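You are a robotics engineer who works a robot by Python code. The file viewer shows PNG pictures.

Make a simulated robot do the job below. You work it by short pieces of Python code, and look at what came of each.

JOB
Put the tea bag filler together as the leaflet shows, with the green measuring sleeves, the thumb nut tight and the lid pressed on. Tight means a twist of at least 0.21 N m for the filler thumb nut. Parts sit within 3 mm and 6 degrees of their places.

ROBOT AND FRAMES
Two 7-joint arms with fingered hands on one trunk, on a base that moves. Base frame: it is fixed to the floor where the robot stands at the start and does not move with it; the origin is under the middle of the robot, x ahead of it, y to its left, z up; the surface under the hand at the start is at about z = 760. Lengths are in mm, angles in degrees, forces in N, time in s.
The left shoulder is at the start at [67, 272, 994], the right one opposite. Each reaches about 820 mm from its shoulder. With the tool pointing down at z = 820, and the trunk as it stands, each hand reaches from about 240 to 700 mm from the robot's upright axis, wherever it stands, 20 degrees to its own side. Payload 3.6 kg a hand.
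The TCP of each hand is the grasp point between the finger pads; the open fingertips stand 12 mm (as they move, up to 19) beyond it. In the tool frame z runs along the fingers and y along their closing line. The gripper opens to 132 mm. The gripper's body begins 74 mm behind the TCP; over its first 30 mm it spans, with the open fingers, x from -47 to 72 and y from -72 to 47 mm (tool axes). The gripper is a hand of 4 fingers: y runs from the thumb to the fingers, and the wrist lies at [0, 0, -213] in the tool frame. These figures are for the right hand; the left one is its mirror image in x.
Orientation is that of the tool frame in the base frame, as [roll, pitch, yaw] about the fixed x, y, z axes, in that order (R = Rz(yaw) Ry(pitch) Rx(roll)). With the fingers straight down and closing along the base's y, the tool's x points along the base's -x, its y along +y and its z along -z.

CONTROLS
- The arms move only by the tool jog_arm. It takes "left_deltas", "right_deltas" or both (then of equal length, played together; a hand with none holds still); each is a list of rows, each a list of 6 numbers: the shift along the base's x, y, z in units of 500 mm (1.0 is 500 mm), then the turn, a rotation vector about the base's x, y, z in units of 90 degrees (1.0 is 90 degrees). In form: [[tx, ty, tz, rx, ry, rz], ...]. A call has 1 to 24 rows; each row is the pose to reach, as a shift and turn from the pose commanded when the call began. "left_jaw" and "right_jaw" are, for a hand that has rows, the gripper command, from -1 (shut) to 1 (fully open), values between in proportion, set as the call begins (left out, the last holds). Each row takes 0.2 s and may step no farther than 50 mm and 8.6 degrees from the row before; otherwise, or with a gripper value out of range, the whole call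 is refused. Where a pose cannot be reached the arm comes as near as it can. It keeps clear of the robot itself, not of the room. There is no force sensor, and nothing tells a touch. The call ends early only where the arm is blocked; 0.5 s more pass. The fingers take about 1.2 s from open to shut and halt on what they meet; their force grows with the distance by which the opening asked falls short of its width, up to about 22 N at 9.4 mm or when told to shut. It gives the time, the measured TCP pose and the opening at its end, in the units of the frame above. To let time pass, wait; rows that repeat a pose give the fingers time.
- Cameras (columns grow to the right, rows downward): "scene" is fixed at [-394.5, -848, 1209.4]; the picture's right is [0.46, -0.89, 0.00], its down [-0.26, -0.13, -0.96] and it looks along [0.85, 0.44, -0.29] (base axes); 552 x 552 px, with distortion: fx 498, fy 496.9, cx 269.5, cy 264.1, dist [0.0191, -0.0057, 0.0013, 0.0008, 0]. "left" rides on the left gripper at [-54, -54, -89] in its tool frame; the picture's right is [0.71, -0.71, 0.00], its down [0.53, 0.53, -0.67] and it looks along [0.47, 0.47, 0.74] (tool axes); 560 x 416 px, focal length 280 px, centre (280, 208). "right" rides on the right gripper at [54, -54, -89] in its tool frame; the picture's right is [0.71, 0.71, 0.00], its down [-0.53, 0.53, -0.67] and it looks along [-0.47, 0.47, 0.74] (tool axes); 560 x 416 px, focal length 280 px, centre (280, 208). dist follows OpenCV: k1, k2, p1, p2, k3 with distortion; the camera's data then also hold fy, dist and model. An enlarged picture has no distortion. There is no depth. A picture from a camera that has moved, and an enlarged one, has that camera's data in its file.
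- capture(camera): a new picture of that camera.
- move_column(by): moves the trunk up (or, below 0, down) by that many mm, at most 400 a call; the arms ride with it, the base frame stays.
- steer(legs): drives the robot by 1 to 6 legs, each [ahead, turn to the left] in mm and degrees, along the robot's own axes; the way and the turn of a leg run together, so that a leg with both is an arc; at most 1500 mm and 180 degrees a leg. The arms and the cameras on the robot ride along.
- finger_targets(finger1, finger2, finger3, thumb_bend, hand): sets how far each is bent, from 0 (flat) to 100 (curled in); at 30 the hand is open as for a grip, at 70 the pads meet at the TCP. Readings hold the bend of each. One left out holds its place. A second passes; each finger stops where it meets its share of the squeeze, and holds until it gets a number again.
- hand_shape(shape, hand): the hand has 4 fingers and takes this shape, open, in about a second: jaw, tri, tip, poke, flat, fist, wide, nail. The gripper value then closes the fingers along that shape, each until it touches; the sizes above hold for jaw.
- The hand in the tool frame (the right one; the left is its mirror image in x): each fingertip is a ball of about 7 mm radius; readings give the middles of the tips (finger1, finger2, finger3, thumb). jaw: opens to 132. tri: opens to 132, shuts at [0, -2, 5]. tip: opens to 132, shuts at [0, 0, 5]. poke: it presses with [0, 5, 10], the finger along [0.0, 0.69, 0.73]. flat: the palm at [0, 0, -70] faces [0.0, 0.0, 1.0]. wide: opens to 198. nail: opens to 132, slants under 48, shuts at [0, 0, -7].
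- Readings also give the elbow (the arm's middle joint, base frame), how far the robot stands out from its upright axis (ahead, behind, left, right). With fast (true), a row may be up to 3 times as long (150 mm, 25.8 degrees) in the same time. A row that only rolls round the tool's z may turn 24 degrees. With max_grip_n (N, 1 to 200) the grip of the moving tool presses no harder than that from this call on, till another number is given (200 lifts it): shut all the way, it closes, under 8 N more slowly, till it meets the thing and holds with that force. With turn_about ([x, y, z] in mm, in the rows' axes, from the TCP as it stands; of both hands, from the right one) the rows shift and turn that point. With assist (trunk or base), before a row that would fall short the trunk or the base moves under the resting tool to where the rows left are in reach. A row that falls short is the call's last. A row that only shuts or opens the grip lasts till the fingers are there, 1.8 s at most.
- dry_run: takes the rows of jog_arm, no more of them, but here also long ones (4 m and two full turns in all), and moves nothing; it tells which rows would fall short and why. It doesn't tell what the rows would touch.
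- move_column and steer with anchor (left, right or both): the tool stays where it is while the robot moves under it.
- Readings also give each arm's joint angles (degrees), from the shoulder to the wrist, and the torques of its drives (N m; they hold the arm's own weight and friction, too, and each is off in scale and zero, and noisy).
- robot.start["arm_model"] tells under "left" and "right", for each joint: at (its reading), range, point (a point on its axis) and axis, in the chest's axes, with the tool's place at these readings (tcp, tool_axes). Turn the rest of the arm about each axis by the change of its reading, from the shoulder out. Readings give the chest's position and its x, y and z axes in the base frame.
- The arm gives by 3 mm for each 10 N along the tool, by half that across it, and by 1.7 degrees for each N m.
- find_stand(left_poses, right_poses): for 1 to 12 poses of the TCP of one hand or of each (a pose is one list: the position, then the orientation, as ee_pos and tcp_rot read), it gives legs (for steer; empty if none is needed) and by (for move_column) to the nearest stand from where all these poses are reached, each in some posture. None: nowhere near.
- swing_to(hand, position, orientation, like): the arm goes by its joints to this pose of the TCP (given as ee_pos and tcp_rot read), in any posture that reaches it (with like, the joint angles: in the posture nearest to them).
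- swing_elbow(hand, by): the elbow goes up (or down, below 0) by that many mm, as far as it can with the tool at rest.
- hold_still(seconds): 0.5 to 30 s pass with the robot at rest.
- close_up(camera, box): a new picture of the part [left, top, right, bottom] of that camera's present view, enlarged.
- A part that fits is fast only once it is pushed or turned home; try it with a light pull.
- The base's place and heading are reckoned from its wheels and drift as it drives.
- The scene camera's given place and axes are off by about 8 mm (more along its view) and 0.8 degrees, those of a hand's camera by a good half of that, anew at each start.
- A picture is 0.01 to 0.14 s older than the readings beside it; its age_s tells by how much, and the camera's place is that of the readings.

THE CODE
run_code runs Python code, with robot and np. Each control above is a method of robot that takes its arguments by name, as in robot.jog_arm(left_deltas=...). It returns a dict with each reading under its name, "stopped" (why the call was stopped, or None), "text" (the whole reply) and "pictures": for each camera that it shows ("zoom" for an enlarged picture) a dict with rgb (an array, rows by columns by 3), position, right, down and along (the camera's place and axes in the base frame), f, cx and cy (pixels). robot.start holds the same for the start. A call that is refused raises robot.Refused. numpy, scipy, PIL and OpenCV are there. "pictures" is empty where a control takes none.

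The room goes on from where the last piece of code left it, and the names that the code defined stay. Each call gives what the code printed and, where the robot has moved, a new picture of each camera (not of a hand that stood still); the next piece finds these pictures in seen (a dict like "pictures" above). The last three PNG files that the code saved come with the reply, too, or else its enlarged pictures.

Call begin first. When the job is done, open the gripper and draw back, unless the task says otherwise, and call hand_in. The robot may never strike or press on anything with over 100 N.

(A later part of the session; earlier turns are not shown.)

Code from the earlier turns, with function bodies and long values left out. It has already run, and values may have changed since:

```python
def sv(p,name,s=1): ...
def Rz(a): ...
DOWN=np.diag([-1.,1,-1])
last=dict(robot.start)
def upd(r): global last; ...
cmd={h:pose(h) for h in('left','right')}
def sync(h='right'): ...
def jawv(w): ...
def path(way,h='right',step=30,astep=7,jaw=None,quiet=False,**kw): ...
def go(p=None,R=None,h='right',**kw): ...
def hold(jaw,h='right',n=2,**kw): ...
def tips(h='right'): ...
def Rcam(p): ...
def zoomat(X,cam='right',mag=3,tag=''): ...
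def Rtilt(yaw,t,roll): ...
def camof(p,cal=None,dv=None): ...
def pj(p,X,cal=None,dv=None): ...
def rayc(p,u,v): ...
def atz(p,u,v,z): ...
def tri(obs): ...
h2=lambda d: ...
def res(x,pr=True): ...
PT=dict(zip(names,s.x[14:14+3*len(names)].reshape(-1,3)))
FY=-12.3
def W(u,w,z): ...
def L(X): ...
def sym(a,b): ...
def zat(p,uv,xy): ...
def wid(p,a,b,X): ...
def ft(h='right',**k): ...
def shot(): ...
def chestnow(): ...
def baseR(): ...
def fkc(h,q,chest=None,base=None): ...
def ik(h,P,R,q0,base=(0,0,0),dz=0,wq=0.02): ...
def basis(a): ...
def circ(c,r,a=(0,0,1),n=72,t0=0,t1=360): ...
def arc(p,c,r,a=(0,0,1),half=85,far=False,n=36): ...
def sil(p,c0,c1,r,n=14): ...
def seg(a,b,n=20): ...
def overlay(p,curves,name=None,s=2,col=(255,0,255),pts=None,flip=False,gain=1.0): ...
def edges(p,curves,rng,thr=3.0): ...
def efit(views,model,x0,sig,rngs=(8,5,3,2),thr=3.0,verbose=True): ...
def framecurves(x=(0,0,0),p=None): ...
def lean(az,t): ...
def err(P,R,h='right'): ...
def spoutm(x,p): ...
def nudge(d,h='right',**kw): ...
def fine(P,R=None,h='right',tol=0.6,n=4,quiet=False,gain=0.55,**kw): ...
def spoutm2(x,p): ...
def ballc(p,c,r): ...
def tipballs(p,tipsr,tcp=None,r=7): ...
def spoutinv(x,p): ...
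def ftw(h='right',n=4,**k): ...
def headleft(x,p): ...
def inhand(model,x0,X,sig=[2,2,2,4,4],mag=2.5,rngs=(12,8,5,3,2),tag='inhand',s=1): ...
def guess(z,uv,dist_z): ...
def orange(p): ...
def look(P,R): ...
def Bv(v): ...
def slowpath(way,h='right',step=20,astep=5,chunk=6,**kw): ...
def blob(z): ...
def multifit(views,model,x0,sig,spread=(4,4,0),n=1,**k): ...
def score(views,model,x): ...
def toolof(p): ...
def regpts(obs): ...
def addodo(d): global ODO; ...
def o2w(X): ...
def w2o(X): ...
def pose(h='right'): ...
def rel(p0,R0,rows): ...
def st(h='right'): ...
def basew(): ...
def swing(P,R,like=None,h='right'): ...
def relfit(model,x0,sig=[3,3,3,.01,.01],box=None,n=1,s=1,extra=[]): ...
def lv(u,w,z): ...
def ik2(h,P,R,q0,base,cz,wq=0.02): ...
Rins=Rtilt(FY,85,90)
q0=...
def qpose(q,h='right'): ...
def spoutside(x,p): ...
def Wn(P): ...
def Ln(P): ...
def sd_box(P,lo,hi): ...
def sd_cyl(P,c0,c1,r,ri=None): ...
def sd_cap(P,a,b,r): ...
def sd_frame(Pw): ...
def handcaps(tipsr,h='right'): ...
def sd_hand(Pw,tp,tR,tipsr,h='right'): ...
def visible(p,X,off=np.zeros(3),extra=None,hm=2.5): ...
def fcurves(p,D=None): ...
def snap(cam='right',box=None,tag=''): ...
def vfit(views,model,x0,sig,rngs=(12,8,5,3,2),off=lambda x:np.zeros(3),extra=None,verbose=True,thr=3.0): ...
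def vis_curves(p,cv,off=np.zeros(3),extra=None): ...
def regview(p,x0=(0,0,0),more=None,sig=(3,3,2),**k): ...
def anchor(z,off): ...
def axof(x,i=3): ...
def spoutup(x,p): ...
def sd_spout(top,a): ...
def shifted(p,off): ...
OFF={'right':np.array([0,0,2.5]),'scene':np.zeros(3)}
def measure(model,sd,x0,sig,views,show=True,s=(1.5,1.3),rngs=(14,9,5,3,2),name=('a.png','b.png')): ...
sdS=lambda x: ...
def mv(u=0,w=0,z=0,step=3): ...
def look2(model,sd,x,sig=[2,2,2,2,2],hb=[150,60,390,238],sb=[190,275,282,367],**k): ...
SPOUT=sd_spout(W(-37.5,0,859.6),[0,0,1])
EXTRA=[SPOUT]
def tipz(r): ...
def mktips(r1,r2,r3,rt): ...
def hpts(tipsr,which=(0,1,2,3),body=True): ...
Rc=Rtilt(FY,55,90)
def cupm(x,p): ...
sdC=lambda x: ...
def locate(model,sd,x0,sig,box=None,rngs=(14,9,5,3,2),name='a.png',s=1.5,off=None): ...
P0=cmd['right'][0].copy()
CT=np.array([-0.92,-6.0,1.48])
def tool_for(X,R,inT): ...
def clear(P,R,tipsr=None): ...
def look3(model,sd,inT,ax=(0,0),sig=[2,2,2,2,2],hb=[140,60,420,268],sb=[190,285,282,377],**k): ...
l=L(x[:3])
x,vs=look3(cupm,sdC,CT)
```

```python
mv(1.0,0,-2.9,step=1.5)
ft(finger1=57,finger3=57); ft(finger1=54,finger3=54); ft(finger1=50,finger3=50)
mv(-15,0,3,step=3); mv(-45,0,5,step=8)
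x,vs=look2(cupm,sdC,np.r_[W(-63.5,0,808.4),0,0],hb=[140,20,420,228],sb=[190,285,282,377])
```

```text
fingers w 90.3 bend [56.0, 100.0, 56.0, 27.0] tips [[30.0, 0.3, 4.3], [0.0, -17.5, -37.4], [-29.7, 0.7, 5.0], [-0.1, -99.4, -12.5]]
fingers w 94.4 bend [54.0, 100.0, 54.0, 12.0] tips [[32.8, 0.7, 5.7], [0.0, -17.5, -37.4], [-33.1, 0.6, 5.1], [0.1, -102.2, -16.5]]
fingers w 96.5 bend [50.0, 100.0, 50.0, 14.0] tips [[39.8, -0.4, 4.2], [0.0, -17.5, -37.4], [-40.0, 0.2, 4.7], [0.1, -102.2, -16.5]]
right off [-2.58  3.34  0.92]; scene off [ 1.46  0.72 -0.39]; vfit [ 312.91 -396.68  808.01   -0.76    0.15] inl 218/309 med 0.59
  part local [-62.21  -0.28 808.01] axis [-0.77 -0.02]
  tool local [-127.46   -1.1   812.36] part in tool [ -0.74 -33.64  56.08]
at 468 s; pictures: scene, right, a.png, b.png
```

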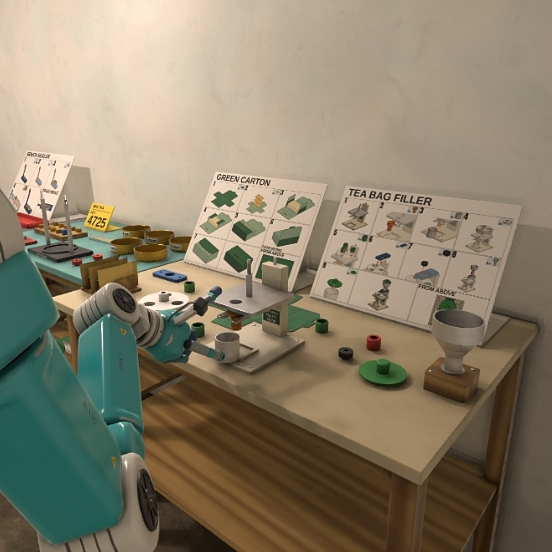

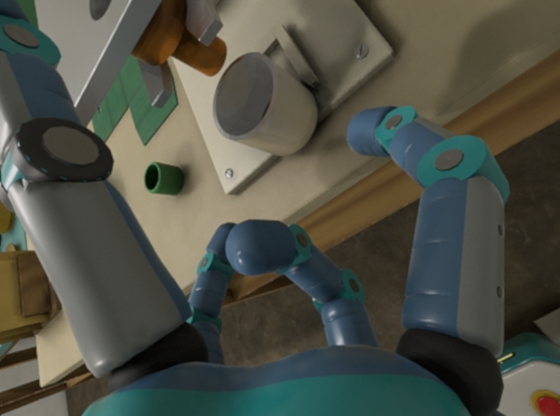

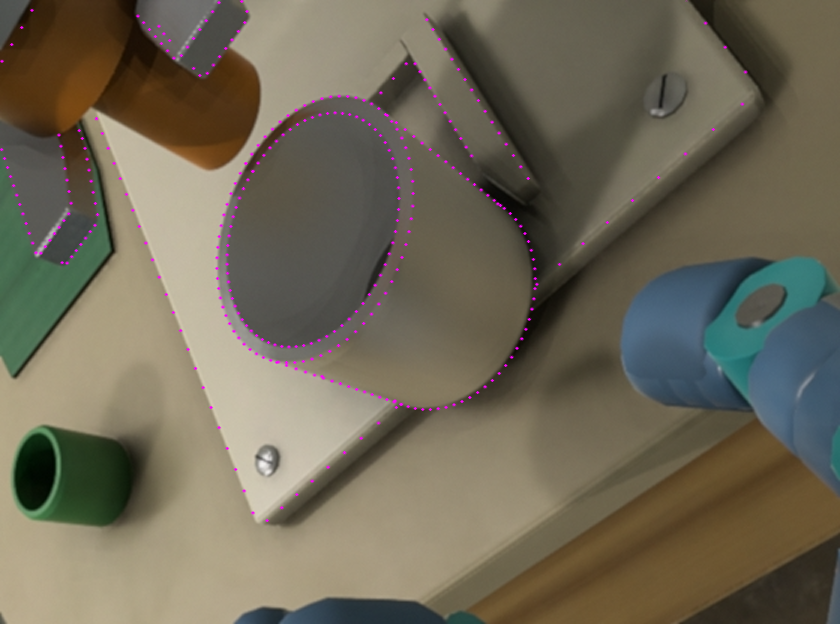

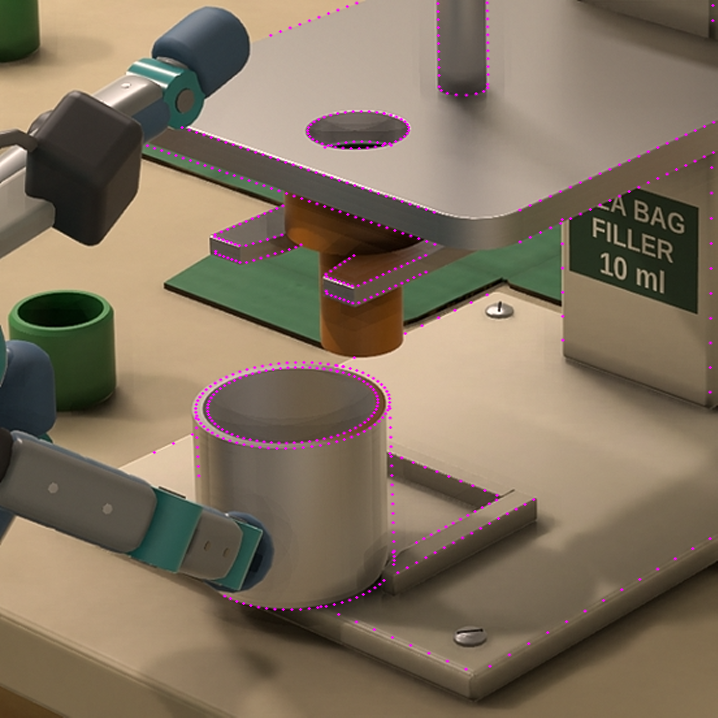

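```python
tp=toolof(vs[0])[0]; cmd['right']=(tp,Rc)
mv(-15,0,35,step=10)
upd(robot.hand_shape(shape='jaw',hand='right')); upd(robot.hold_still(seconds=1)); hold(jawv(3),n=4); tips()
for u in(-110,-90,-74): print(u,clear(W(u,0,789),Rc), (hpts(last['right_fingertips'])[0]@Rc.T+W(u,0,789))[:,2].min()-8.5)
go(W(-112,0,789),Rc,step=8,quiet=True)
x,vs=look2(cupm,sdC,x,hb=[140,60,420,268],sb=[190,285,282,377])
```

```text
jaw w 3.2 bend [69.0, 68.0, 69.0, 69.0] tips [[9.1, 0.4, 5.1], [-0.2, 8.8, 6.5], [-9.8, 0.5, 5.1], [0.1, -9.6, 5.7]]
-110 (28.6, array([9., 0., 5.])) 765.2647920083173
-90 (10.7, array([-0.,  9.,  6.])) 765.2647920083173
-74 (2.8, array([-0., 11.,  5.])) 765.2647920083173
right off [-3.49  2.43  1.66]; scene off [ 2.01  0.95 -0.62]; vfit [ 315.41 -395.24  806.7    -1.04    0.37] inl 166/230 med 0.70
  part local [-60.07   1.65 806.7 ] axis [-1.09  0.14]
  tool local [-110.8     1.44  787.38] part in tool [ -0.16 -44.84  30.6 ]
at 479 s; pictures: scene, right, a.png, b.png
```

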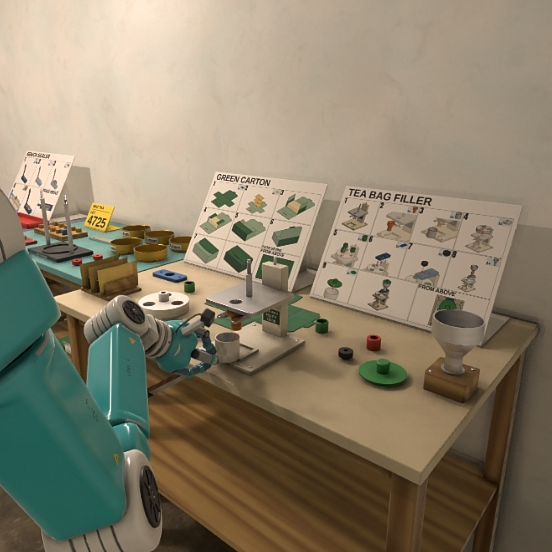

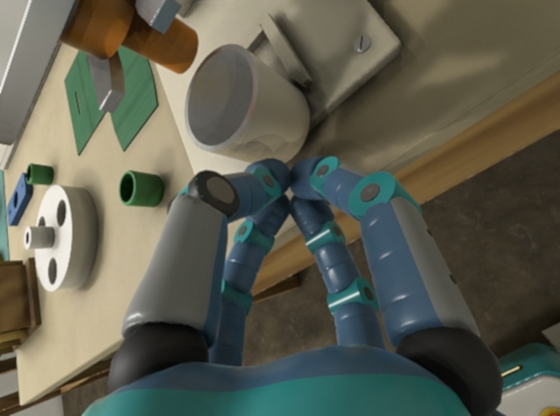

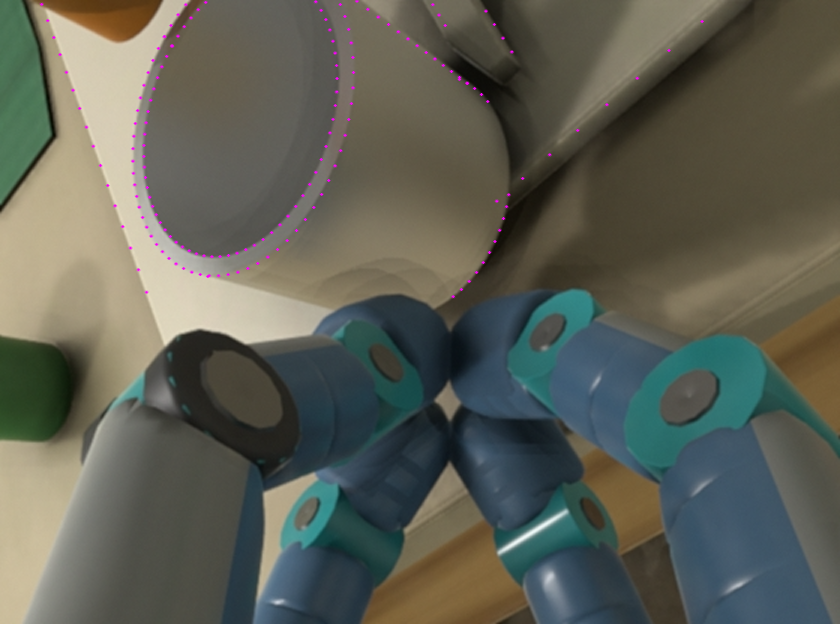

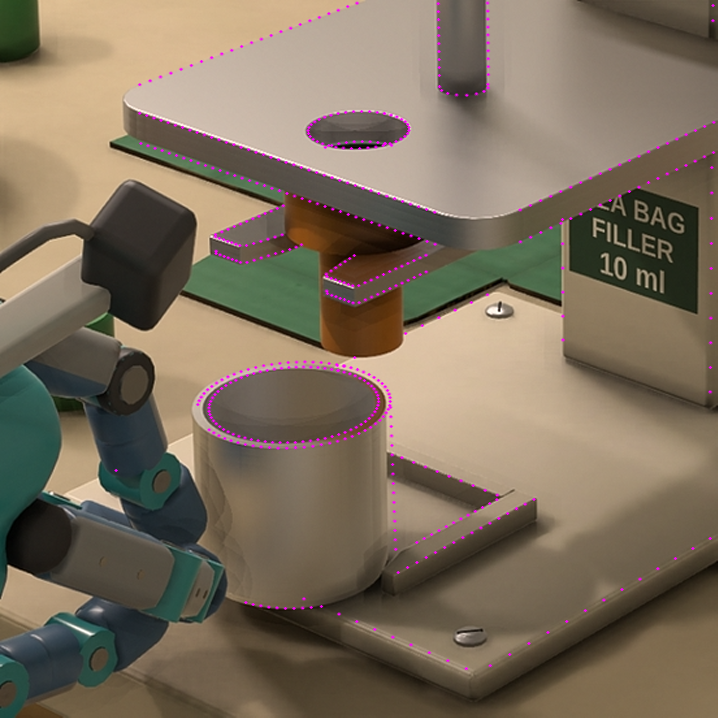

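```python
def measure(model,sd,x0,sig,views,show=True,s=(1.5,1.3),rngs=(14,9,5,3,2),name=('a.png','b.png'),reg=True):
    ex=lambda x:[sd(x)]+EXTRA
    vs=[]; hand=[p for p in views if p['cam']=='right']; x0=np.array(x0,float)
    for p in views:
        if p['cam']=='right':
            o0=OFF['right'].copy()
            if reg: OFF['right']=vfit([p],lambda x,p:[c+x for c in fcurves(p)+XC(p)],o0,(2,2,1.5),off=lambda x:x,extra=lambda x:ex(x0),rngs=(14,9,5,3,2),verbose=False)
            print('off',OFF['right'],end='; '); vs.append(shifted(p,OFF['right']))
        else:
            if hand: p['tcpR']=toolof(vs[0])
            vs.append(shifted(p,OFF['scene']))
    x=vfit(vs,model,x0,sig,rngs=rngs,extra=ex)
    print('  part local',L(x[:3]),'axis',(Rz(-FY)@axof(x)*57.3)[:2] if len(x)>=5 else '')
    if hand:
        tp,tR=toolof(vs[0]); print('  tool local',L(tp),'part in tool',tR.T@(x[:3]-tp))
    if show:
        for p,sc,nm in zip(vs,s,name): overlay(p,vis_curves(p,model(x,p)+fcurves(p)+XC(p),extra=ex(x)),nm,s=sc)
    return x,vs
XC=lambda p:[]
OFF['scene']=np.array([0.15,0.15,0.15])
mv(0,-1.2,1.2); mv(27,step=2); tips()
x,vs=look2(cupm,sdC,np.r_[W(-43.5,0,808.3),0,0],sig=[3,1,.5,1,1],hb=[140,60,420,268],sb=[190,285,282,377])
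```

```text
jaw w 3.2 bend [69.0, 68.0, 69.0, 69.0] tips [[9.1, 0.4, 5.1], [-0.2, 8.8, 6.5], [-9.8, 0.5, 5.1], [0.1, -9.6, 5.7]]
off [-6.14  1.33  3.87]; vfit [ 328.08 -399.51  808.65    2.64   -0.17] inl 110/146 med 0.50
  part local [-46.79   0.18 808.65] axis [2.61 0.4 ]
  tool local [-82.11   0.82 787.83] part in tool [  0.67 -37.27  17.1 ]
at 482 s; pictures: scene, right, a.png, b.png
```

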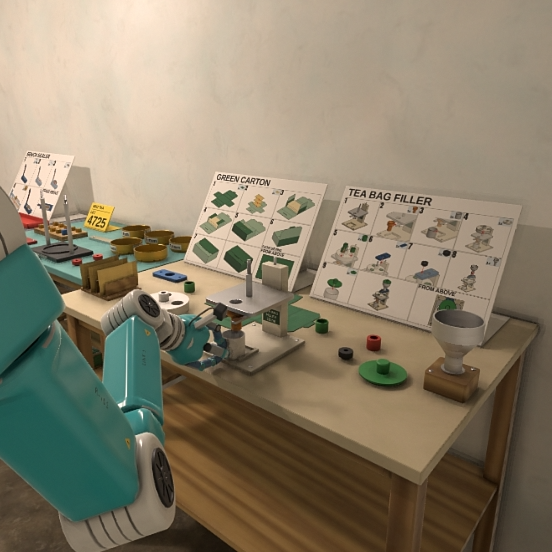

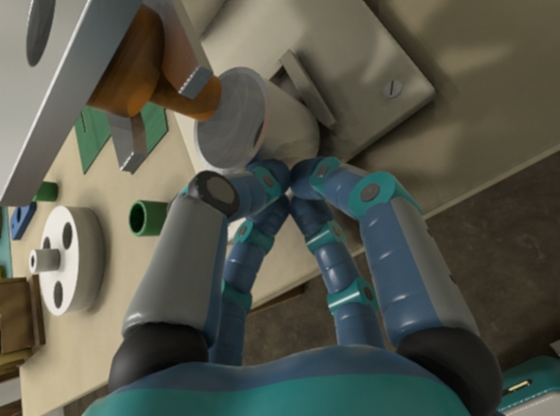

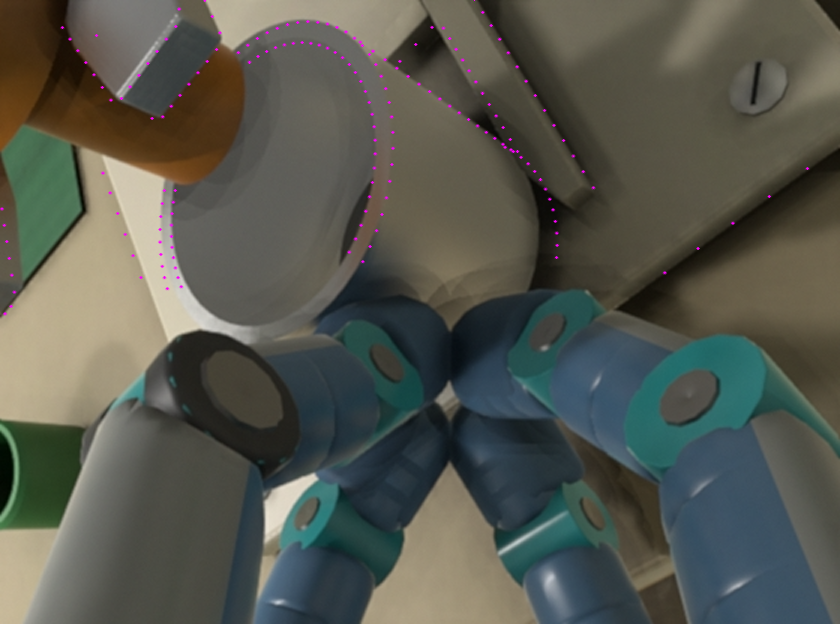

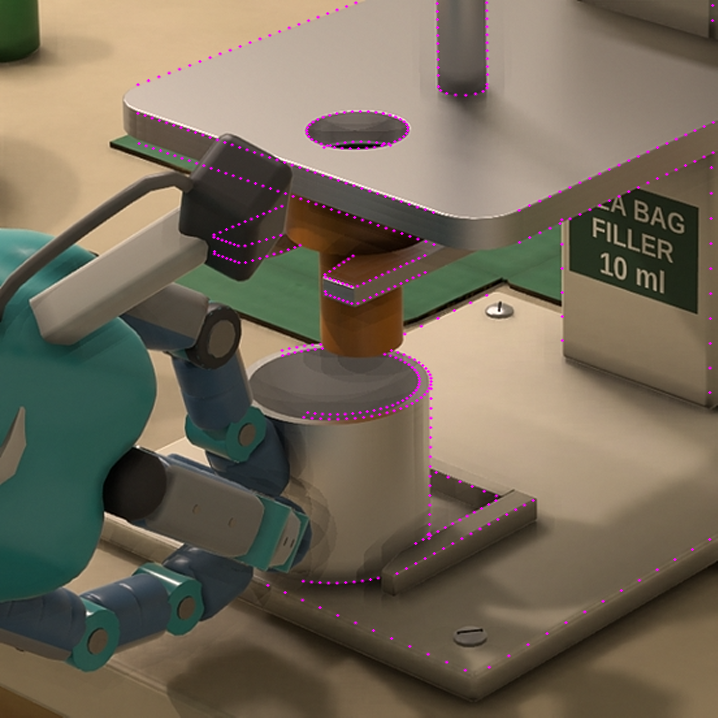

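```python
OFF['right']=np.array([-2.3,2.4,1.4])
def cupu(u0):
    s_=shifted(snap('scene',[190,285,282,377]),OFF['scene']); m=lambda x,p:cupm(np.r_[W(x[0],0,808.3),0,0],p)
    x=vfit([s_],m,[u0],[4],rngs=(10,6,3,2),extra=lambda x:[sdC(np.r_[W(x[0],0,808.3),0,0])]+EXTRA); return x[0],s_,m(x,s_)
u,s_,cv=cupu(-46.8)
mv(-38.5-u,step=1.5); u,s_,cv=cupu(-38.5); tips()
mv(-36.3-u,step=1); u,s_,cv=cupu(-37.5); tips()
mv(-12,0,1,step=3); mv(-40,0,25,step=8); hold(jawv(70))
x,vs=look2(cupm,sdC,np.r_[W(u,0,808.3),0,0],sig=[2,1,.5,1,1],hb=[140,0,420,208],sb=[190,285,282,377])
```

```text
vfit [-47.7] inl 95/100 med 0.27
vfit [-38.27] inl 86/101 med 0.53
jaw w 3.2 bend [69.0, 68.0, 69.0, 69.0] tips [[9.1, 0.4, 5.1], [-0.2, 8.8, 6.5], [-9.8, 0.5, 5.1], [0.1, -9.6, 5.7]]
vfit [-36.3] inl 76/97 med 0.73
jaw w 3.2 bend [69.0, 68.0, 69.0, 69.0] tips [[9.1, 0.4, 5.1], [-0.2, 8.8, 6.5], [-9.8, 0.5, 5.1], [0.1, -9.6, 5.7]]
off [-3.7   1.76  1.99]; vfit [ 338.7  -402.17  808.81    1.22   -0.35] inl 160/238 med 0.53
  part local [-35.84  -0.15 808.81] axis [ 1.26 -0.09]
  tool local [-124.55   -1.14  815.24] part in tool [ -1.09 -45.34  76.51]
at 489 s; pictures: scene, right, a.png, b.png
```

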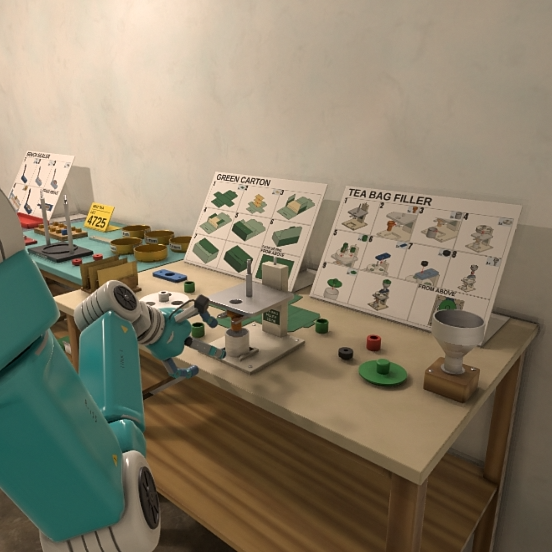

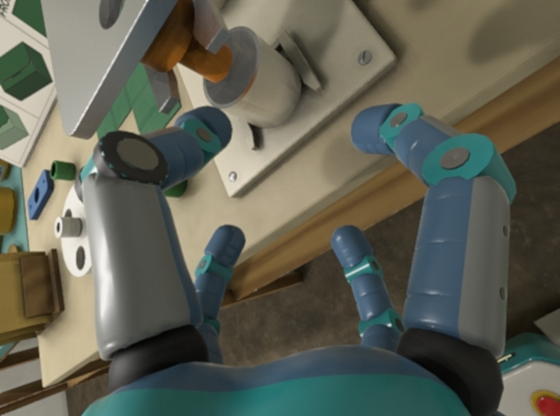

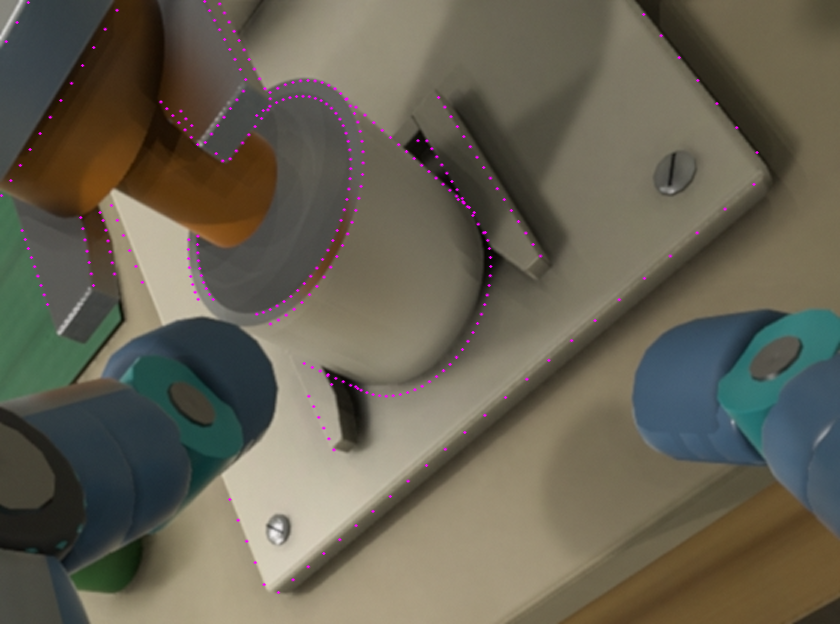

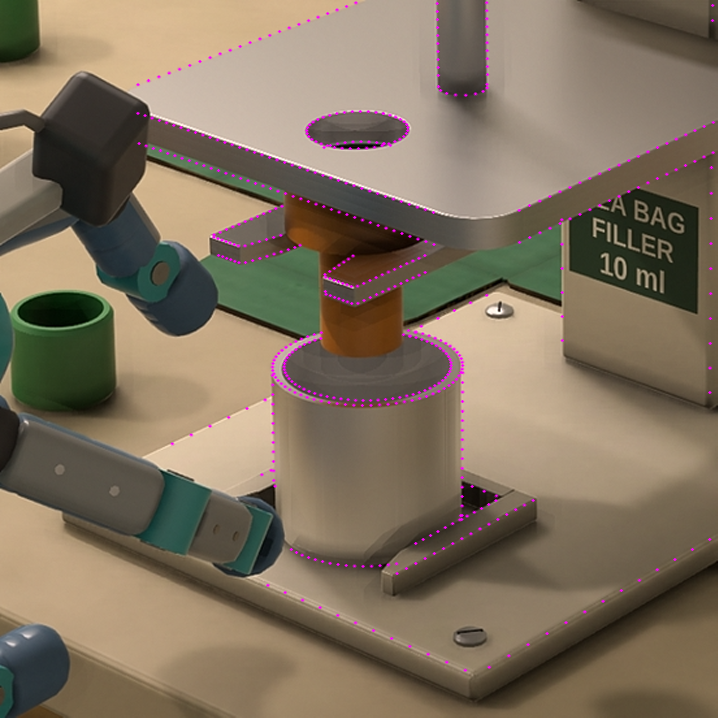

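```python
CUPS=sdC(np.r_[W(-36.8,0,808.3),0,0]); EXTRA=[SPOUT,CUPS]
slowpath([(W(-170,-10,870),Rtilt(FY,70,90)),(W(-250,-38,915),Rins)],step=15,astep=4)
for c in ([-5,25,-50,124,-90,-30,-60.],[5,40,-45,118,-100,15,-20.],[25,50,-45,115,-105,60,20.],[40,47,-50,125,-110,90,60.]):
    c=np.array(c); Pq,Rq_=qpose(c); print(L(Pq)); assert L(Pq)[0]<-220
    swing(Pq,Rq_,like=c)
q0=np.array([40,45,-50,110,-110,80,60.])
DISC=np.array([455,-128,800.]); 
for base,cz in(((10,50,15),1270),((10,50,15),1170)):
    print(base,cz)
    for n,P in dict(disc=DISC,g3=[595,-100,778],blue=[645,5,770],g2=PT['g2'],g1=PT['g1'],nut=PT['nut'],over=W(0,0,1000),sl=W(-37,0,915),nutpl=W(0,0,945)).items():
        q,e,el=ik2('right',np.array(P,float),Rz(45)@DOWN,q0,base,cz); print('   ',n,np.round(q),round(e,1),np.round(el))
```

```text
right t 492.0 world [ 119.98 -391.7   914.2 ] local [-251.77  -36.53  914.2 ] rpy [ -95.1    -0.1  -102.27] w 69.7 q [1.2, 15.5, -54.8, 131.5, -67.3, -76.3, -120.5] stop None
[-277.25   33.55  908.85]
Traceback (most recent call last):
  File "code91", line 5, in <module>
    swing(Pq,Rq_,like=c)
    ~~~~~^^^^^^^^^^^^^^^
  File "code59", line 28, in swing
    r=upd(robot.swing_to(hand=h,position=list(map(float,w2o(P))),orientation=list(map(float,toRPY(Rz(-ODO[2])@R))),**k)); sync(h); st(h); return r
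          ~~~~~~~~~~~~~~^^^^^^^^^^^^^^^^^^^^^^^^^^^^^^^^^^^^^^^^^^^^^^^^^^^^^^^^^^^^^^^^^^^^^^^^^^^^^^^^^^^^^^^^^^^^^^^
Refused: it found no way there; nothing moved
at 492 s; pictures: scene, right
```

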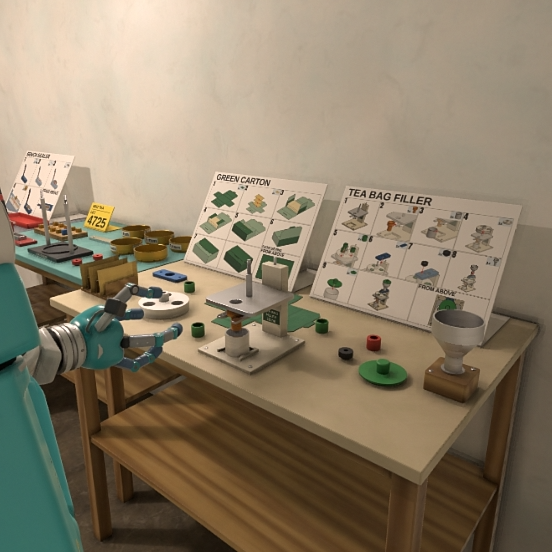

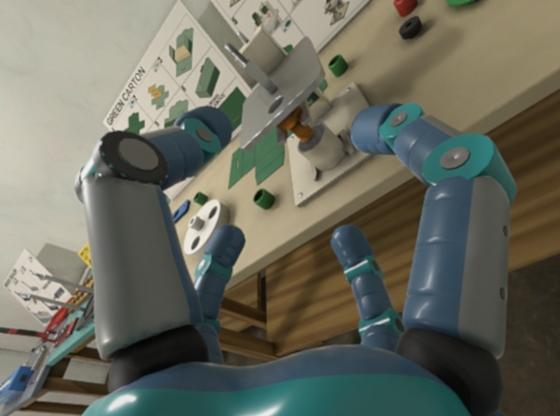

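```python
def tryswing(c,h='right',umax=-200):
    c=np.array(c,float); Pq,Rq_=qpose(c,h)
    qa=np.array(last[h+'_joint angles']); us=[L(qpose(qa+(c-qa)*s,h)[0]) for s in np.linspace(0,1,7)]
    if max(u[0] for u in us)>umax: print('too near',np.round(us)); return False
    try: swing(Pq,Rq_,like=c,h=h); return True
    except robot.Refused as e: print('refused',c); return False
for c in ([-5,25,-45,120,-80,-40,-110.],[0,40,-45,115,-95,0,-70.],[15,48,-45,112,-105,40,-20.],[30,48,-45,118,-108,80,30.]):
    if not tryswing(c): break
q0=np.array([40,45,-50,110,-110,80,60.])
DISC=np.array([455,-128,800.]); 
for base,cz in(((10,50,15),1270),((10,50,15),1170)):
    print(base,cz)
    for n,P in dict(disc=DISC,g3=[595,-100,778],blue=[645,5,770],g2=PT['g2'],g1=PT['g1'],nut=PT['nut'],over=W(0,0,1000),sl=W(-37,0,915),nutpl=W(0,0,945)).items():
        q,e,el=ik2('right',np.array(P,float),Rz(45)@DOWN,q0,base,cz); print('   ',n,np.round(q),round(e,1),np.round(el))
```

```text
right t 493.5 world [ 150.18 -387.39  868.  ] local [-223.18  -25.88  868.  ] rpy [-83.2  -17.6  -84.57] w 69.7 q [-4.8, 24.2, -44.5, 119.1, -79.8, -39.4, -110.4] stop None
right t 495.5 world [ 105.74 -332.51  794.4 ] local [-278.29   18.27  794.4 ] rpy [-96.6  -10.7  -40.17] w 69.6 q [2.4, 41.4, -47.8, 114.2, -90.1, -2.8, -73.5] stop None
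right t 497.2 world [  91.46 -362.22  737.5 ] local [-285.91  -13.8   737.5 ] rpy [-130.4    18.3   -29.47] w 69.6 q [15.9, 47.7, -45.7, 110.9, -104.8, 39.8, -19.9] stop None
right t 498.8 world [  67.98 -401.94  773.  ] local [-300.39  -57.6   773.  ] rpy [-174.4    24.3   -60.87] w 69.6 q [31.0, 48.2, -46.1, 116.9, -107.4, 79.0, 29.5] stop None
(10, 50, 15) 1270
    disc [  38.   55.  -71.  106. -124.   70.  121.] 0.0 [ 366. -379. 1128.]
    g3 [  51.   40.  -71.   65. -110.   65.   96.] 0.0 [ 413. -283. 1122.]
    blue [ 64.   8. -77.  11. -95.  60.  75.] 5.5 [ 405.  -97. 1126.]
    g2 [  14.   76.  -63.  116. -130.   55.  112.] 0.0 [ 270. -480. 1177.]
    g1 [ 15.  71. -43.  59. -92.  55.  43.] 0.0 [ 281. -467. 1158.]
    nut [  4.  80. -51.  59. -70.  43.  26.] 0.0 [ 241. -496. 1190.]
    over [ -44.   73.   35.  126. -101.   88.   74.] 0.0 [ 108. -523. 1229.]
    sl [  -2.  116.  -54.  129. -107.   29.   95.] 0.0 [ 231. -486. 1383.]
    nutpl [ -6. 120. -45. 125. -89.  32.  81.] 0.0 [ 235. -475. 1403.]
(10, 50, 15) 1170
    disc [  45.   64.  -63.  120. -115.   80.  124.] 0.0 [ 376. -399. 1076.]
    g3 [  57.   50.  -68.   82. -106.   75.  103.] 0.0 [ 426. -319. 1075.]
    blue [  67.   28.  -70.   51. -104.   74.   95.] 0.0 [ 447. -188. 1067.]
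    g2 [   8.   88.  -44.  131. -119.   63.  111.] 0.0 [ 255. -500. 1140.]
    g1 [  3.  79. -18.  76. -97.  70.  49.] 0.0 [ 247. -496. 1098.]
    nut [-22.  87. -12.  75. -81.  56.  35.] 0.0 [ 194. -518. 1145.]
    over [-46.  77.  57. 127. -87. 100.  75.] 0.0 [ 114. -525. 1159.]
    sl [ -48.   67.   43.  134. -101.   93.   74.] 0.0 [  72. -517. 1120.]
    nutpl [-45.  74.  45. 127. -95.  94.  74.] 0.0 [ 108. -524. 1141.]
at 499 s; pictures: scene, right
```

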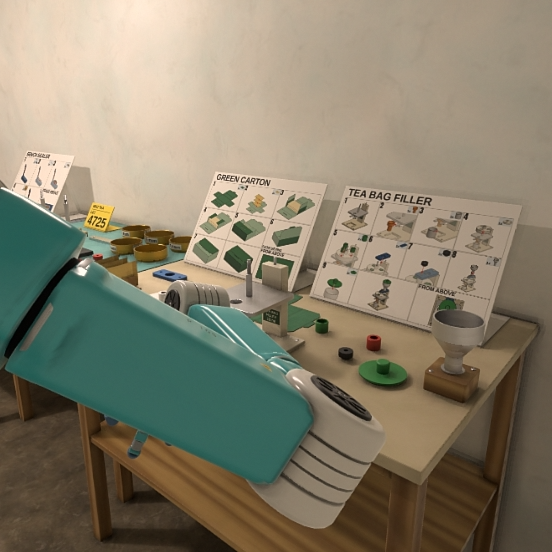

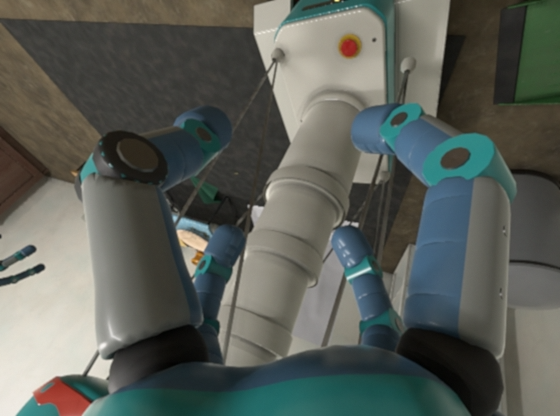

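```python
def Bw(v):
    b=basew(); return np.array([b[0],b[1],0])+Rz(b[2])@np.array(v,float)
sync(); slowpath([(Bw([340,-220,860]),Rz(90)@DOWN)],step=15,astep=4)
r=upd(robot.move_column(by=170)); sync(); sync('left'); st(); print(last['chest position'],basew())
b=basew(); d=np.array([-20-b[0],-100-b[1]]); hd=np.degrees(np.arctan2(d[1],d[0]))
r=upd(robot.steer(legs=[[0,float(hd-b[2])],[float(np.linalg.norm(d)),0]])); print(r['stopped'],basew()); sync(); sync('left'); st(); st('left')
```

```text
right t 502.3 world [  72.21 -453.63  859.1 ] local [-285.24 -107.21  859.1 ] rpy [-179.7     0.    -90.07] w 69.6 q [47.5, 52.7, -49.3, 129.5, -108.8, 102.3, 75.9] stop None
right t 505.0 world [  73.22 -454.63 1027.9 ] local [-284.05 -107.97 1027.9 ] rpy [-179.7     0.    -89.97] w 69.6 q [47.8, 52.8, -51.3, 127.8, -108.1, 100.7, 75.2] stop None
[-267.3, -239.3, 1300.8] (np.float64(-262.1173359869187), np.float64(-229.02923748237495), np.float64(-1.06635332093151))
None (np.float64(-18.896714778588937), np.float64(-93.78638399638045), np.float64(28.03364667906849))
right t 509.0 world [ 394.92 -118.94 1022.7 ] local [ -41.25  288.54 1022.7 ] rpy [179.3   -0.2  -60.57] w 69.6 q [47.6, 53.1, -51.1, 131.5, -108.0, 101.7, 78.3] stop None
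left t 509.0 world [-105.39  397.96  962.2 ] local [-640.18  687.    962.2 ] rpy [-179.4   -12.7  -151.77] w 132.1 q [-7.9, 116.7, -45.0, 135.8, -99.0, 42.9, -54.4] stop None
at 509 s; pictures: scene, right, left
```

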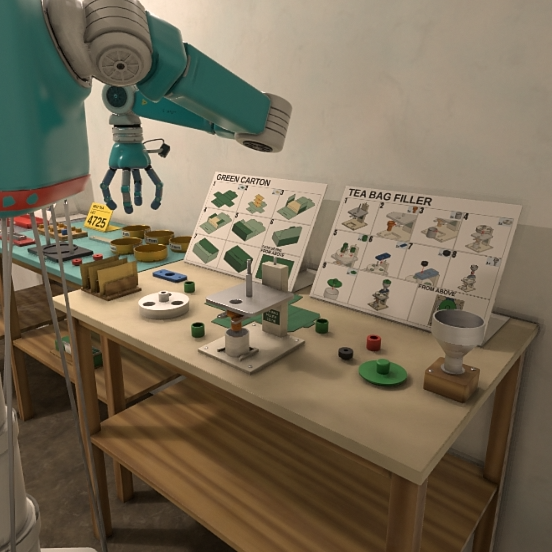

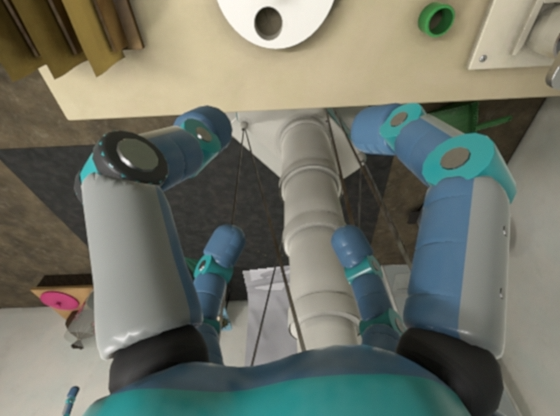

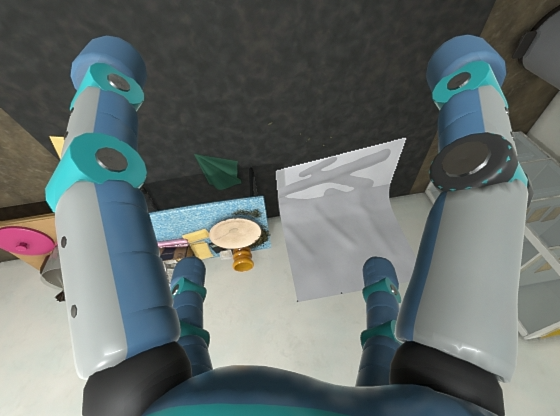

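```python
hold(1)
slowpath([(np.array([455,-128,900.]),Rz(60)@DOWN)],step=15)
z=snap('right',[140,0,420,208]); s_=snap('scene',[125,255,217,347])
sv(z,'a.png',1.5); sv(s_,'b.png',1.5); print(z['id'],s_['id'])
```

```text
right t 514.6 world [ 444.43 -137.71  906.  ] local [ 11.13 280.75 906.  ] rpy [-179.2     0.2  -119.97] w 131.9 q [34.9, 50.0, -53.1, 113.7, -124.7, 90.2, 119.1] stop None
183 184
at 515 s; pictures: scene, right, left, a.png, b.png
```

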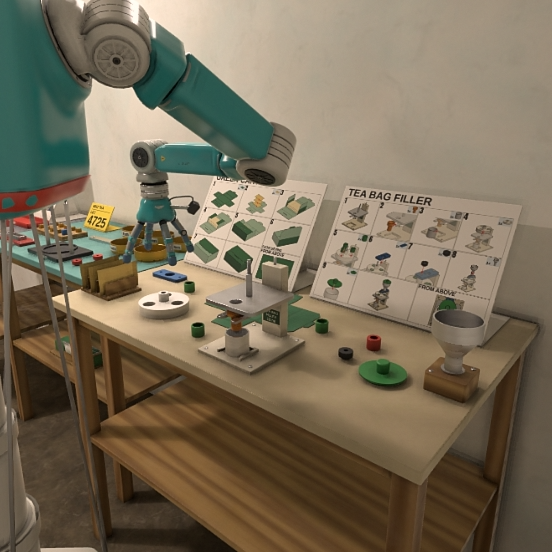

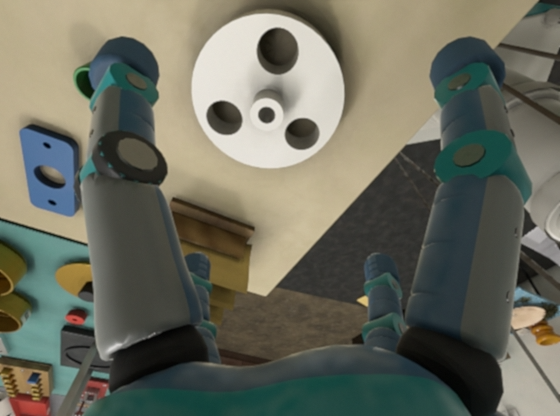

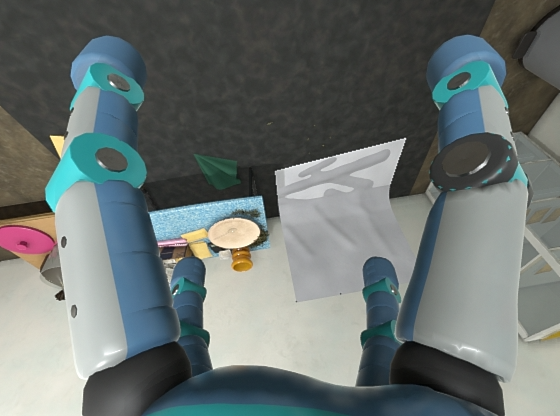

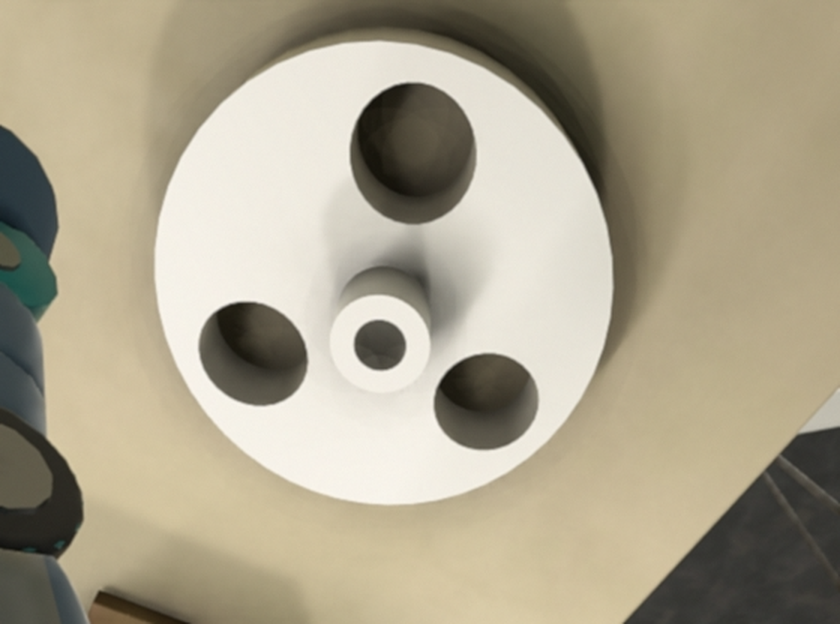

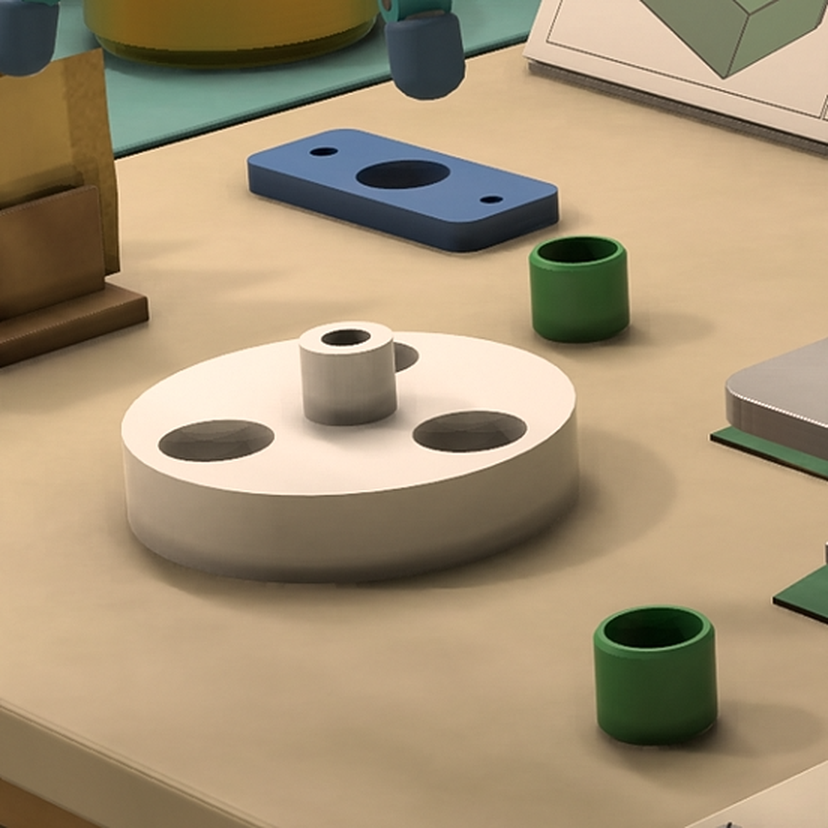

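```python
upd(robot.hold_still(seconds=1)); sync()
DD=dict(R=59.,hr=14.4,ring=37.5,hub=12.,hh=20.,bore=6.3,th=24.)
def discm(x,p,D=None):
    D=DD if D is None else D; c=np.array(x[:3]); a=axof(x); e1,e2,_=basis(a); e1=np.array([1.,0,0])-a*a[0]; e1/=np.linalg.norm(e1); e2=np.cross(a,e1)
    cv=[circ(c,D['R'],a,n=120),circ(c-D['th']*a,D['R'],a,n=90),circ(c+D['hh']*a,D['hub'],a,n=40),circ(c+D['hh']*a,D['bore'],a,n=30),circ(c,D['hub'],a,n=24)]
    for k in range(3): t=np.radians(x[5]+120*k); cv.append(circ(c+D['ring']*(e1*np.cos(t)+e2*np.sin(t)),D['hr'],a,n=40))
    return cv+sil(p,c-2*a,c-22*a,D['R'],8)+sil(p,c+2*a,c+18*a,D['hub'],8)
def sdD(x):
    c=np.array(x[:3]);a=axof(x); return lambda P:np.minimum(sd_cyl(P,c,c-DD['th']*a,DD['R']),sd_cyl(P,c,c+DD['hh']*a,DD['hub']))
ch=atz(z,380/1.5,344/1.5,803); cs=atz(s_,346/1.5,337/1.5,803); h1=atz(z,413/1.5,152/1.5,783); print(ch,cs,h1,np.linalg.norm((h1-ch)[:2]))
ph=np.degrees(np.arctan2(*(h1-ch)[1::-1])); keys=list(DD)
def m(x,p):
    D=dict(zip(keys,x[8:])); xx=np.r_[x[0],x[1],759+D['th'],0,0,x[2]]
    if p['cam']=='right': xx[:3]+=x[3:6]; xx[5]+=x[6]
    return discm(xx,p,D)
ss=shifted(s_,OFF['scene'])
xs=vfit([ss],lambda x,p:discm(np.r_[x[0],x[1],783,0,0,x[2]],p),[cs[0],cs[1],ph],[5,5,5],rngs=(14,9,5,3),extra=lambda x:[sdD(np.r_[x[0],x[1],783,0,0])])
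xh=vfit([z],lambda x,p:discm(np.r_[x[:3],0,0,x[3]],p),[ch[0],ch[1],783,ph],[5,5,3,5],rngs=(14,9,5,3),extra=lambda x:[sdD(np.r_[x[:3],0,0])])
x0=np.r_[xs[:3],xh[:3]-[xs[0],xs[1],783],xh[3]-xs[2],0,[DD[k] for k in keys]]
exf=lambda x:[lambda P:np.maximum(sdD(np.r_[x[0],x[1],783,0,0])(P),sdD(np.r_[x[0]+x[3],x[1]+x[4],783+x[5],0,0])(P))]
x=vfit([z,ss],m,x0,[5,5,3,5,5,1.5,1.5,1]+[2]*7,rngs=(6,4,3,2),extra=exf); DD=dict(zip(keys,x[8:])); print(DD)
XD=np.r_[x[0],x[1],759+DD['th'],0,0,x[2]]; overlay(z,m(x,z),'a.png',s=1.2); overlay(ss,m(x,ss),'b.png',s=1.2); xd=x
```

```text
[ 458.26 -127.87  803.  ] [ 456.35 -131.3   803.  ] [ 460.5  -165.31  783.  ] 37.50618890085679
vfit [ 455.67 -131.97  -86.85] inl 234/342 med 0.74
vfit [ 457.97 -126.17  779.82  -86.79] inl 354/375 med 0.25
vfit [ 456.28 -131.31  -86.76    1.85    3.9     0.37   -0.03   -0.     58.11   14.37   37.02   11.97   20.05    6.14   23.57] inl 657/677 med 0.22
{'R': np.float64(58.10805090678322), 'hr': np.float64(14.3732624166282), 'ring': np.float64(37.021131330169815), 'hub': np.float64(11.97342487984657), 'hh': np.float64(20.048977966147824), 'bore': np.float64(6.140950195294089), 'th': np.float64(23.566428487953893)}
at 516 s; pictures: scene, a.png, b.png
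```

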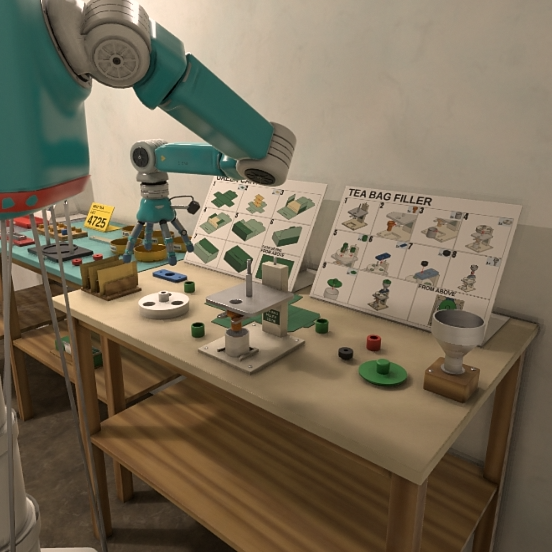

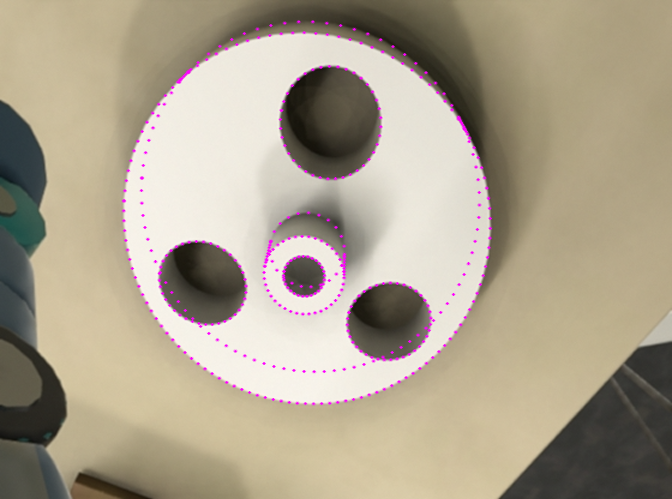

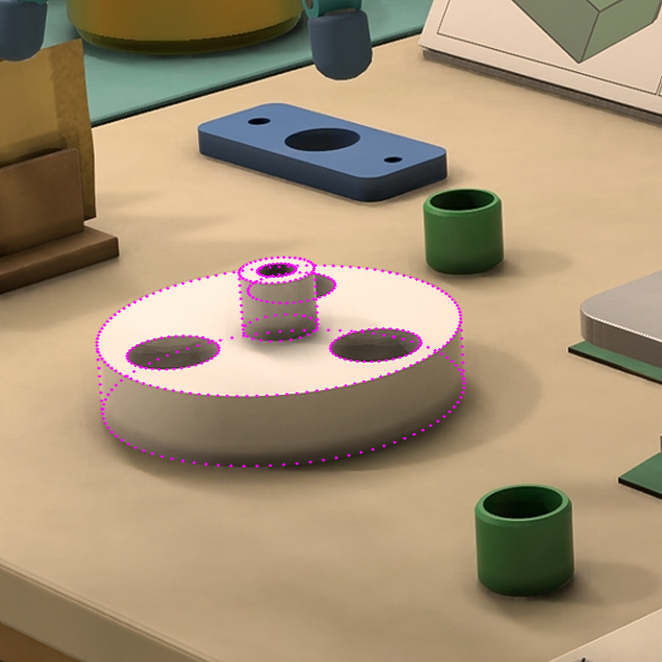

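```python
addodo(np.array([-xd[3],-xd[4],0])); OFF['right']=np.array([0,0,0.8])
DD.update(R=58.05,th=23.8,ring=37.0)
Rd=Rz(138.2)@DOWN
slowpath([(XD[:3]+[0,0,60],Rd),(XD[:3]+[0,0,22],Rd)],step=12)
EXD=[2,2,1.5,.01,.01,2]
x,tp,zs=locate(discm,sdD,XD,EXD,box=[100,20,460,288],name=None); d=x[:3]+[0,0,-5]-tp; print(d,x[5])
nudge(d*[1,1,0]); nudge([0,0,d[2]],step=5)
x,tp,zs=locate(discm,sdD,x,EXD,box=[100,60,460,328],s=1.2)
```

```text
right t 521.8 world [ 456.77 -131.71  803.7 ] local [ 21.91 289.25 803.7 ] rpy [180.     0.2  -41.97] w 131.9 q [40.3, 45.8, -71.0, 94.7, -125.0, 69.8, 38.9] stop None
vfit [ 455.18 -134.5   782.65    0.     -0.    -86.76] inl 351/366 med 0.24
  rel [ -1.12  -1.83 -20.23] in tool [-0.01  2.16 20.23] axis [ 0. -0.]
[ -1.49  -1.55 -25.23] -86.76487101937906
vfit [ 455.04 -133.58  781.59   -0.      0.    -86.76] inl 281/287 med 0.25
  rel [0.21 0.08 4.87] in tool [ 0.13 -0.17 -4.87] axis [-0.  0.]
at 524 s; pictures: scene, right, a.png
```

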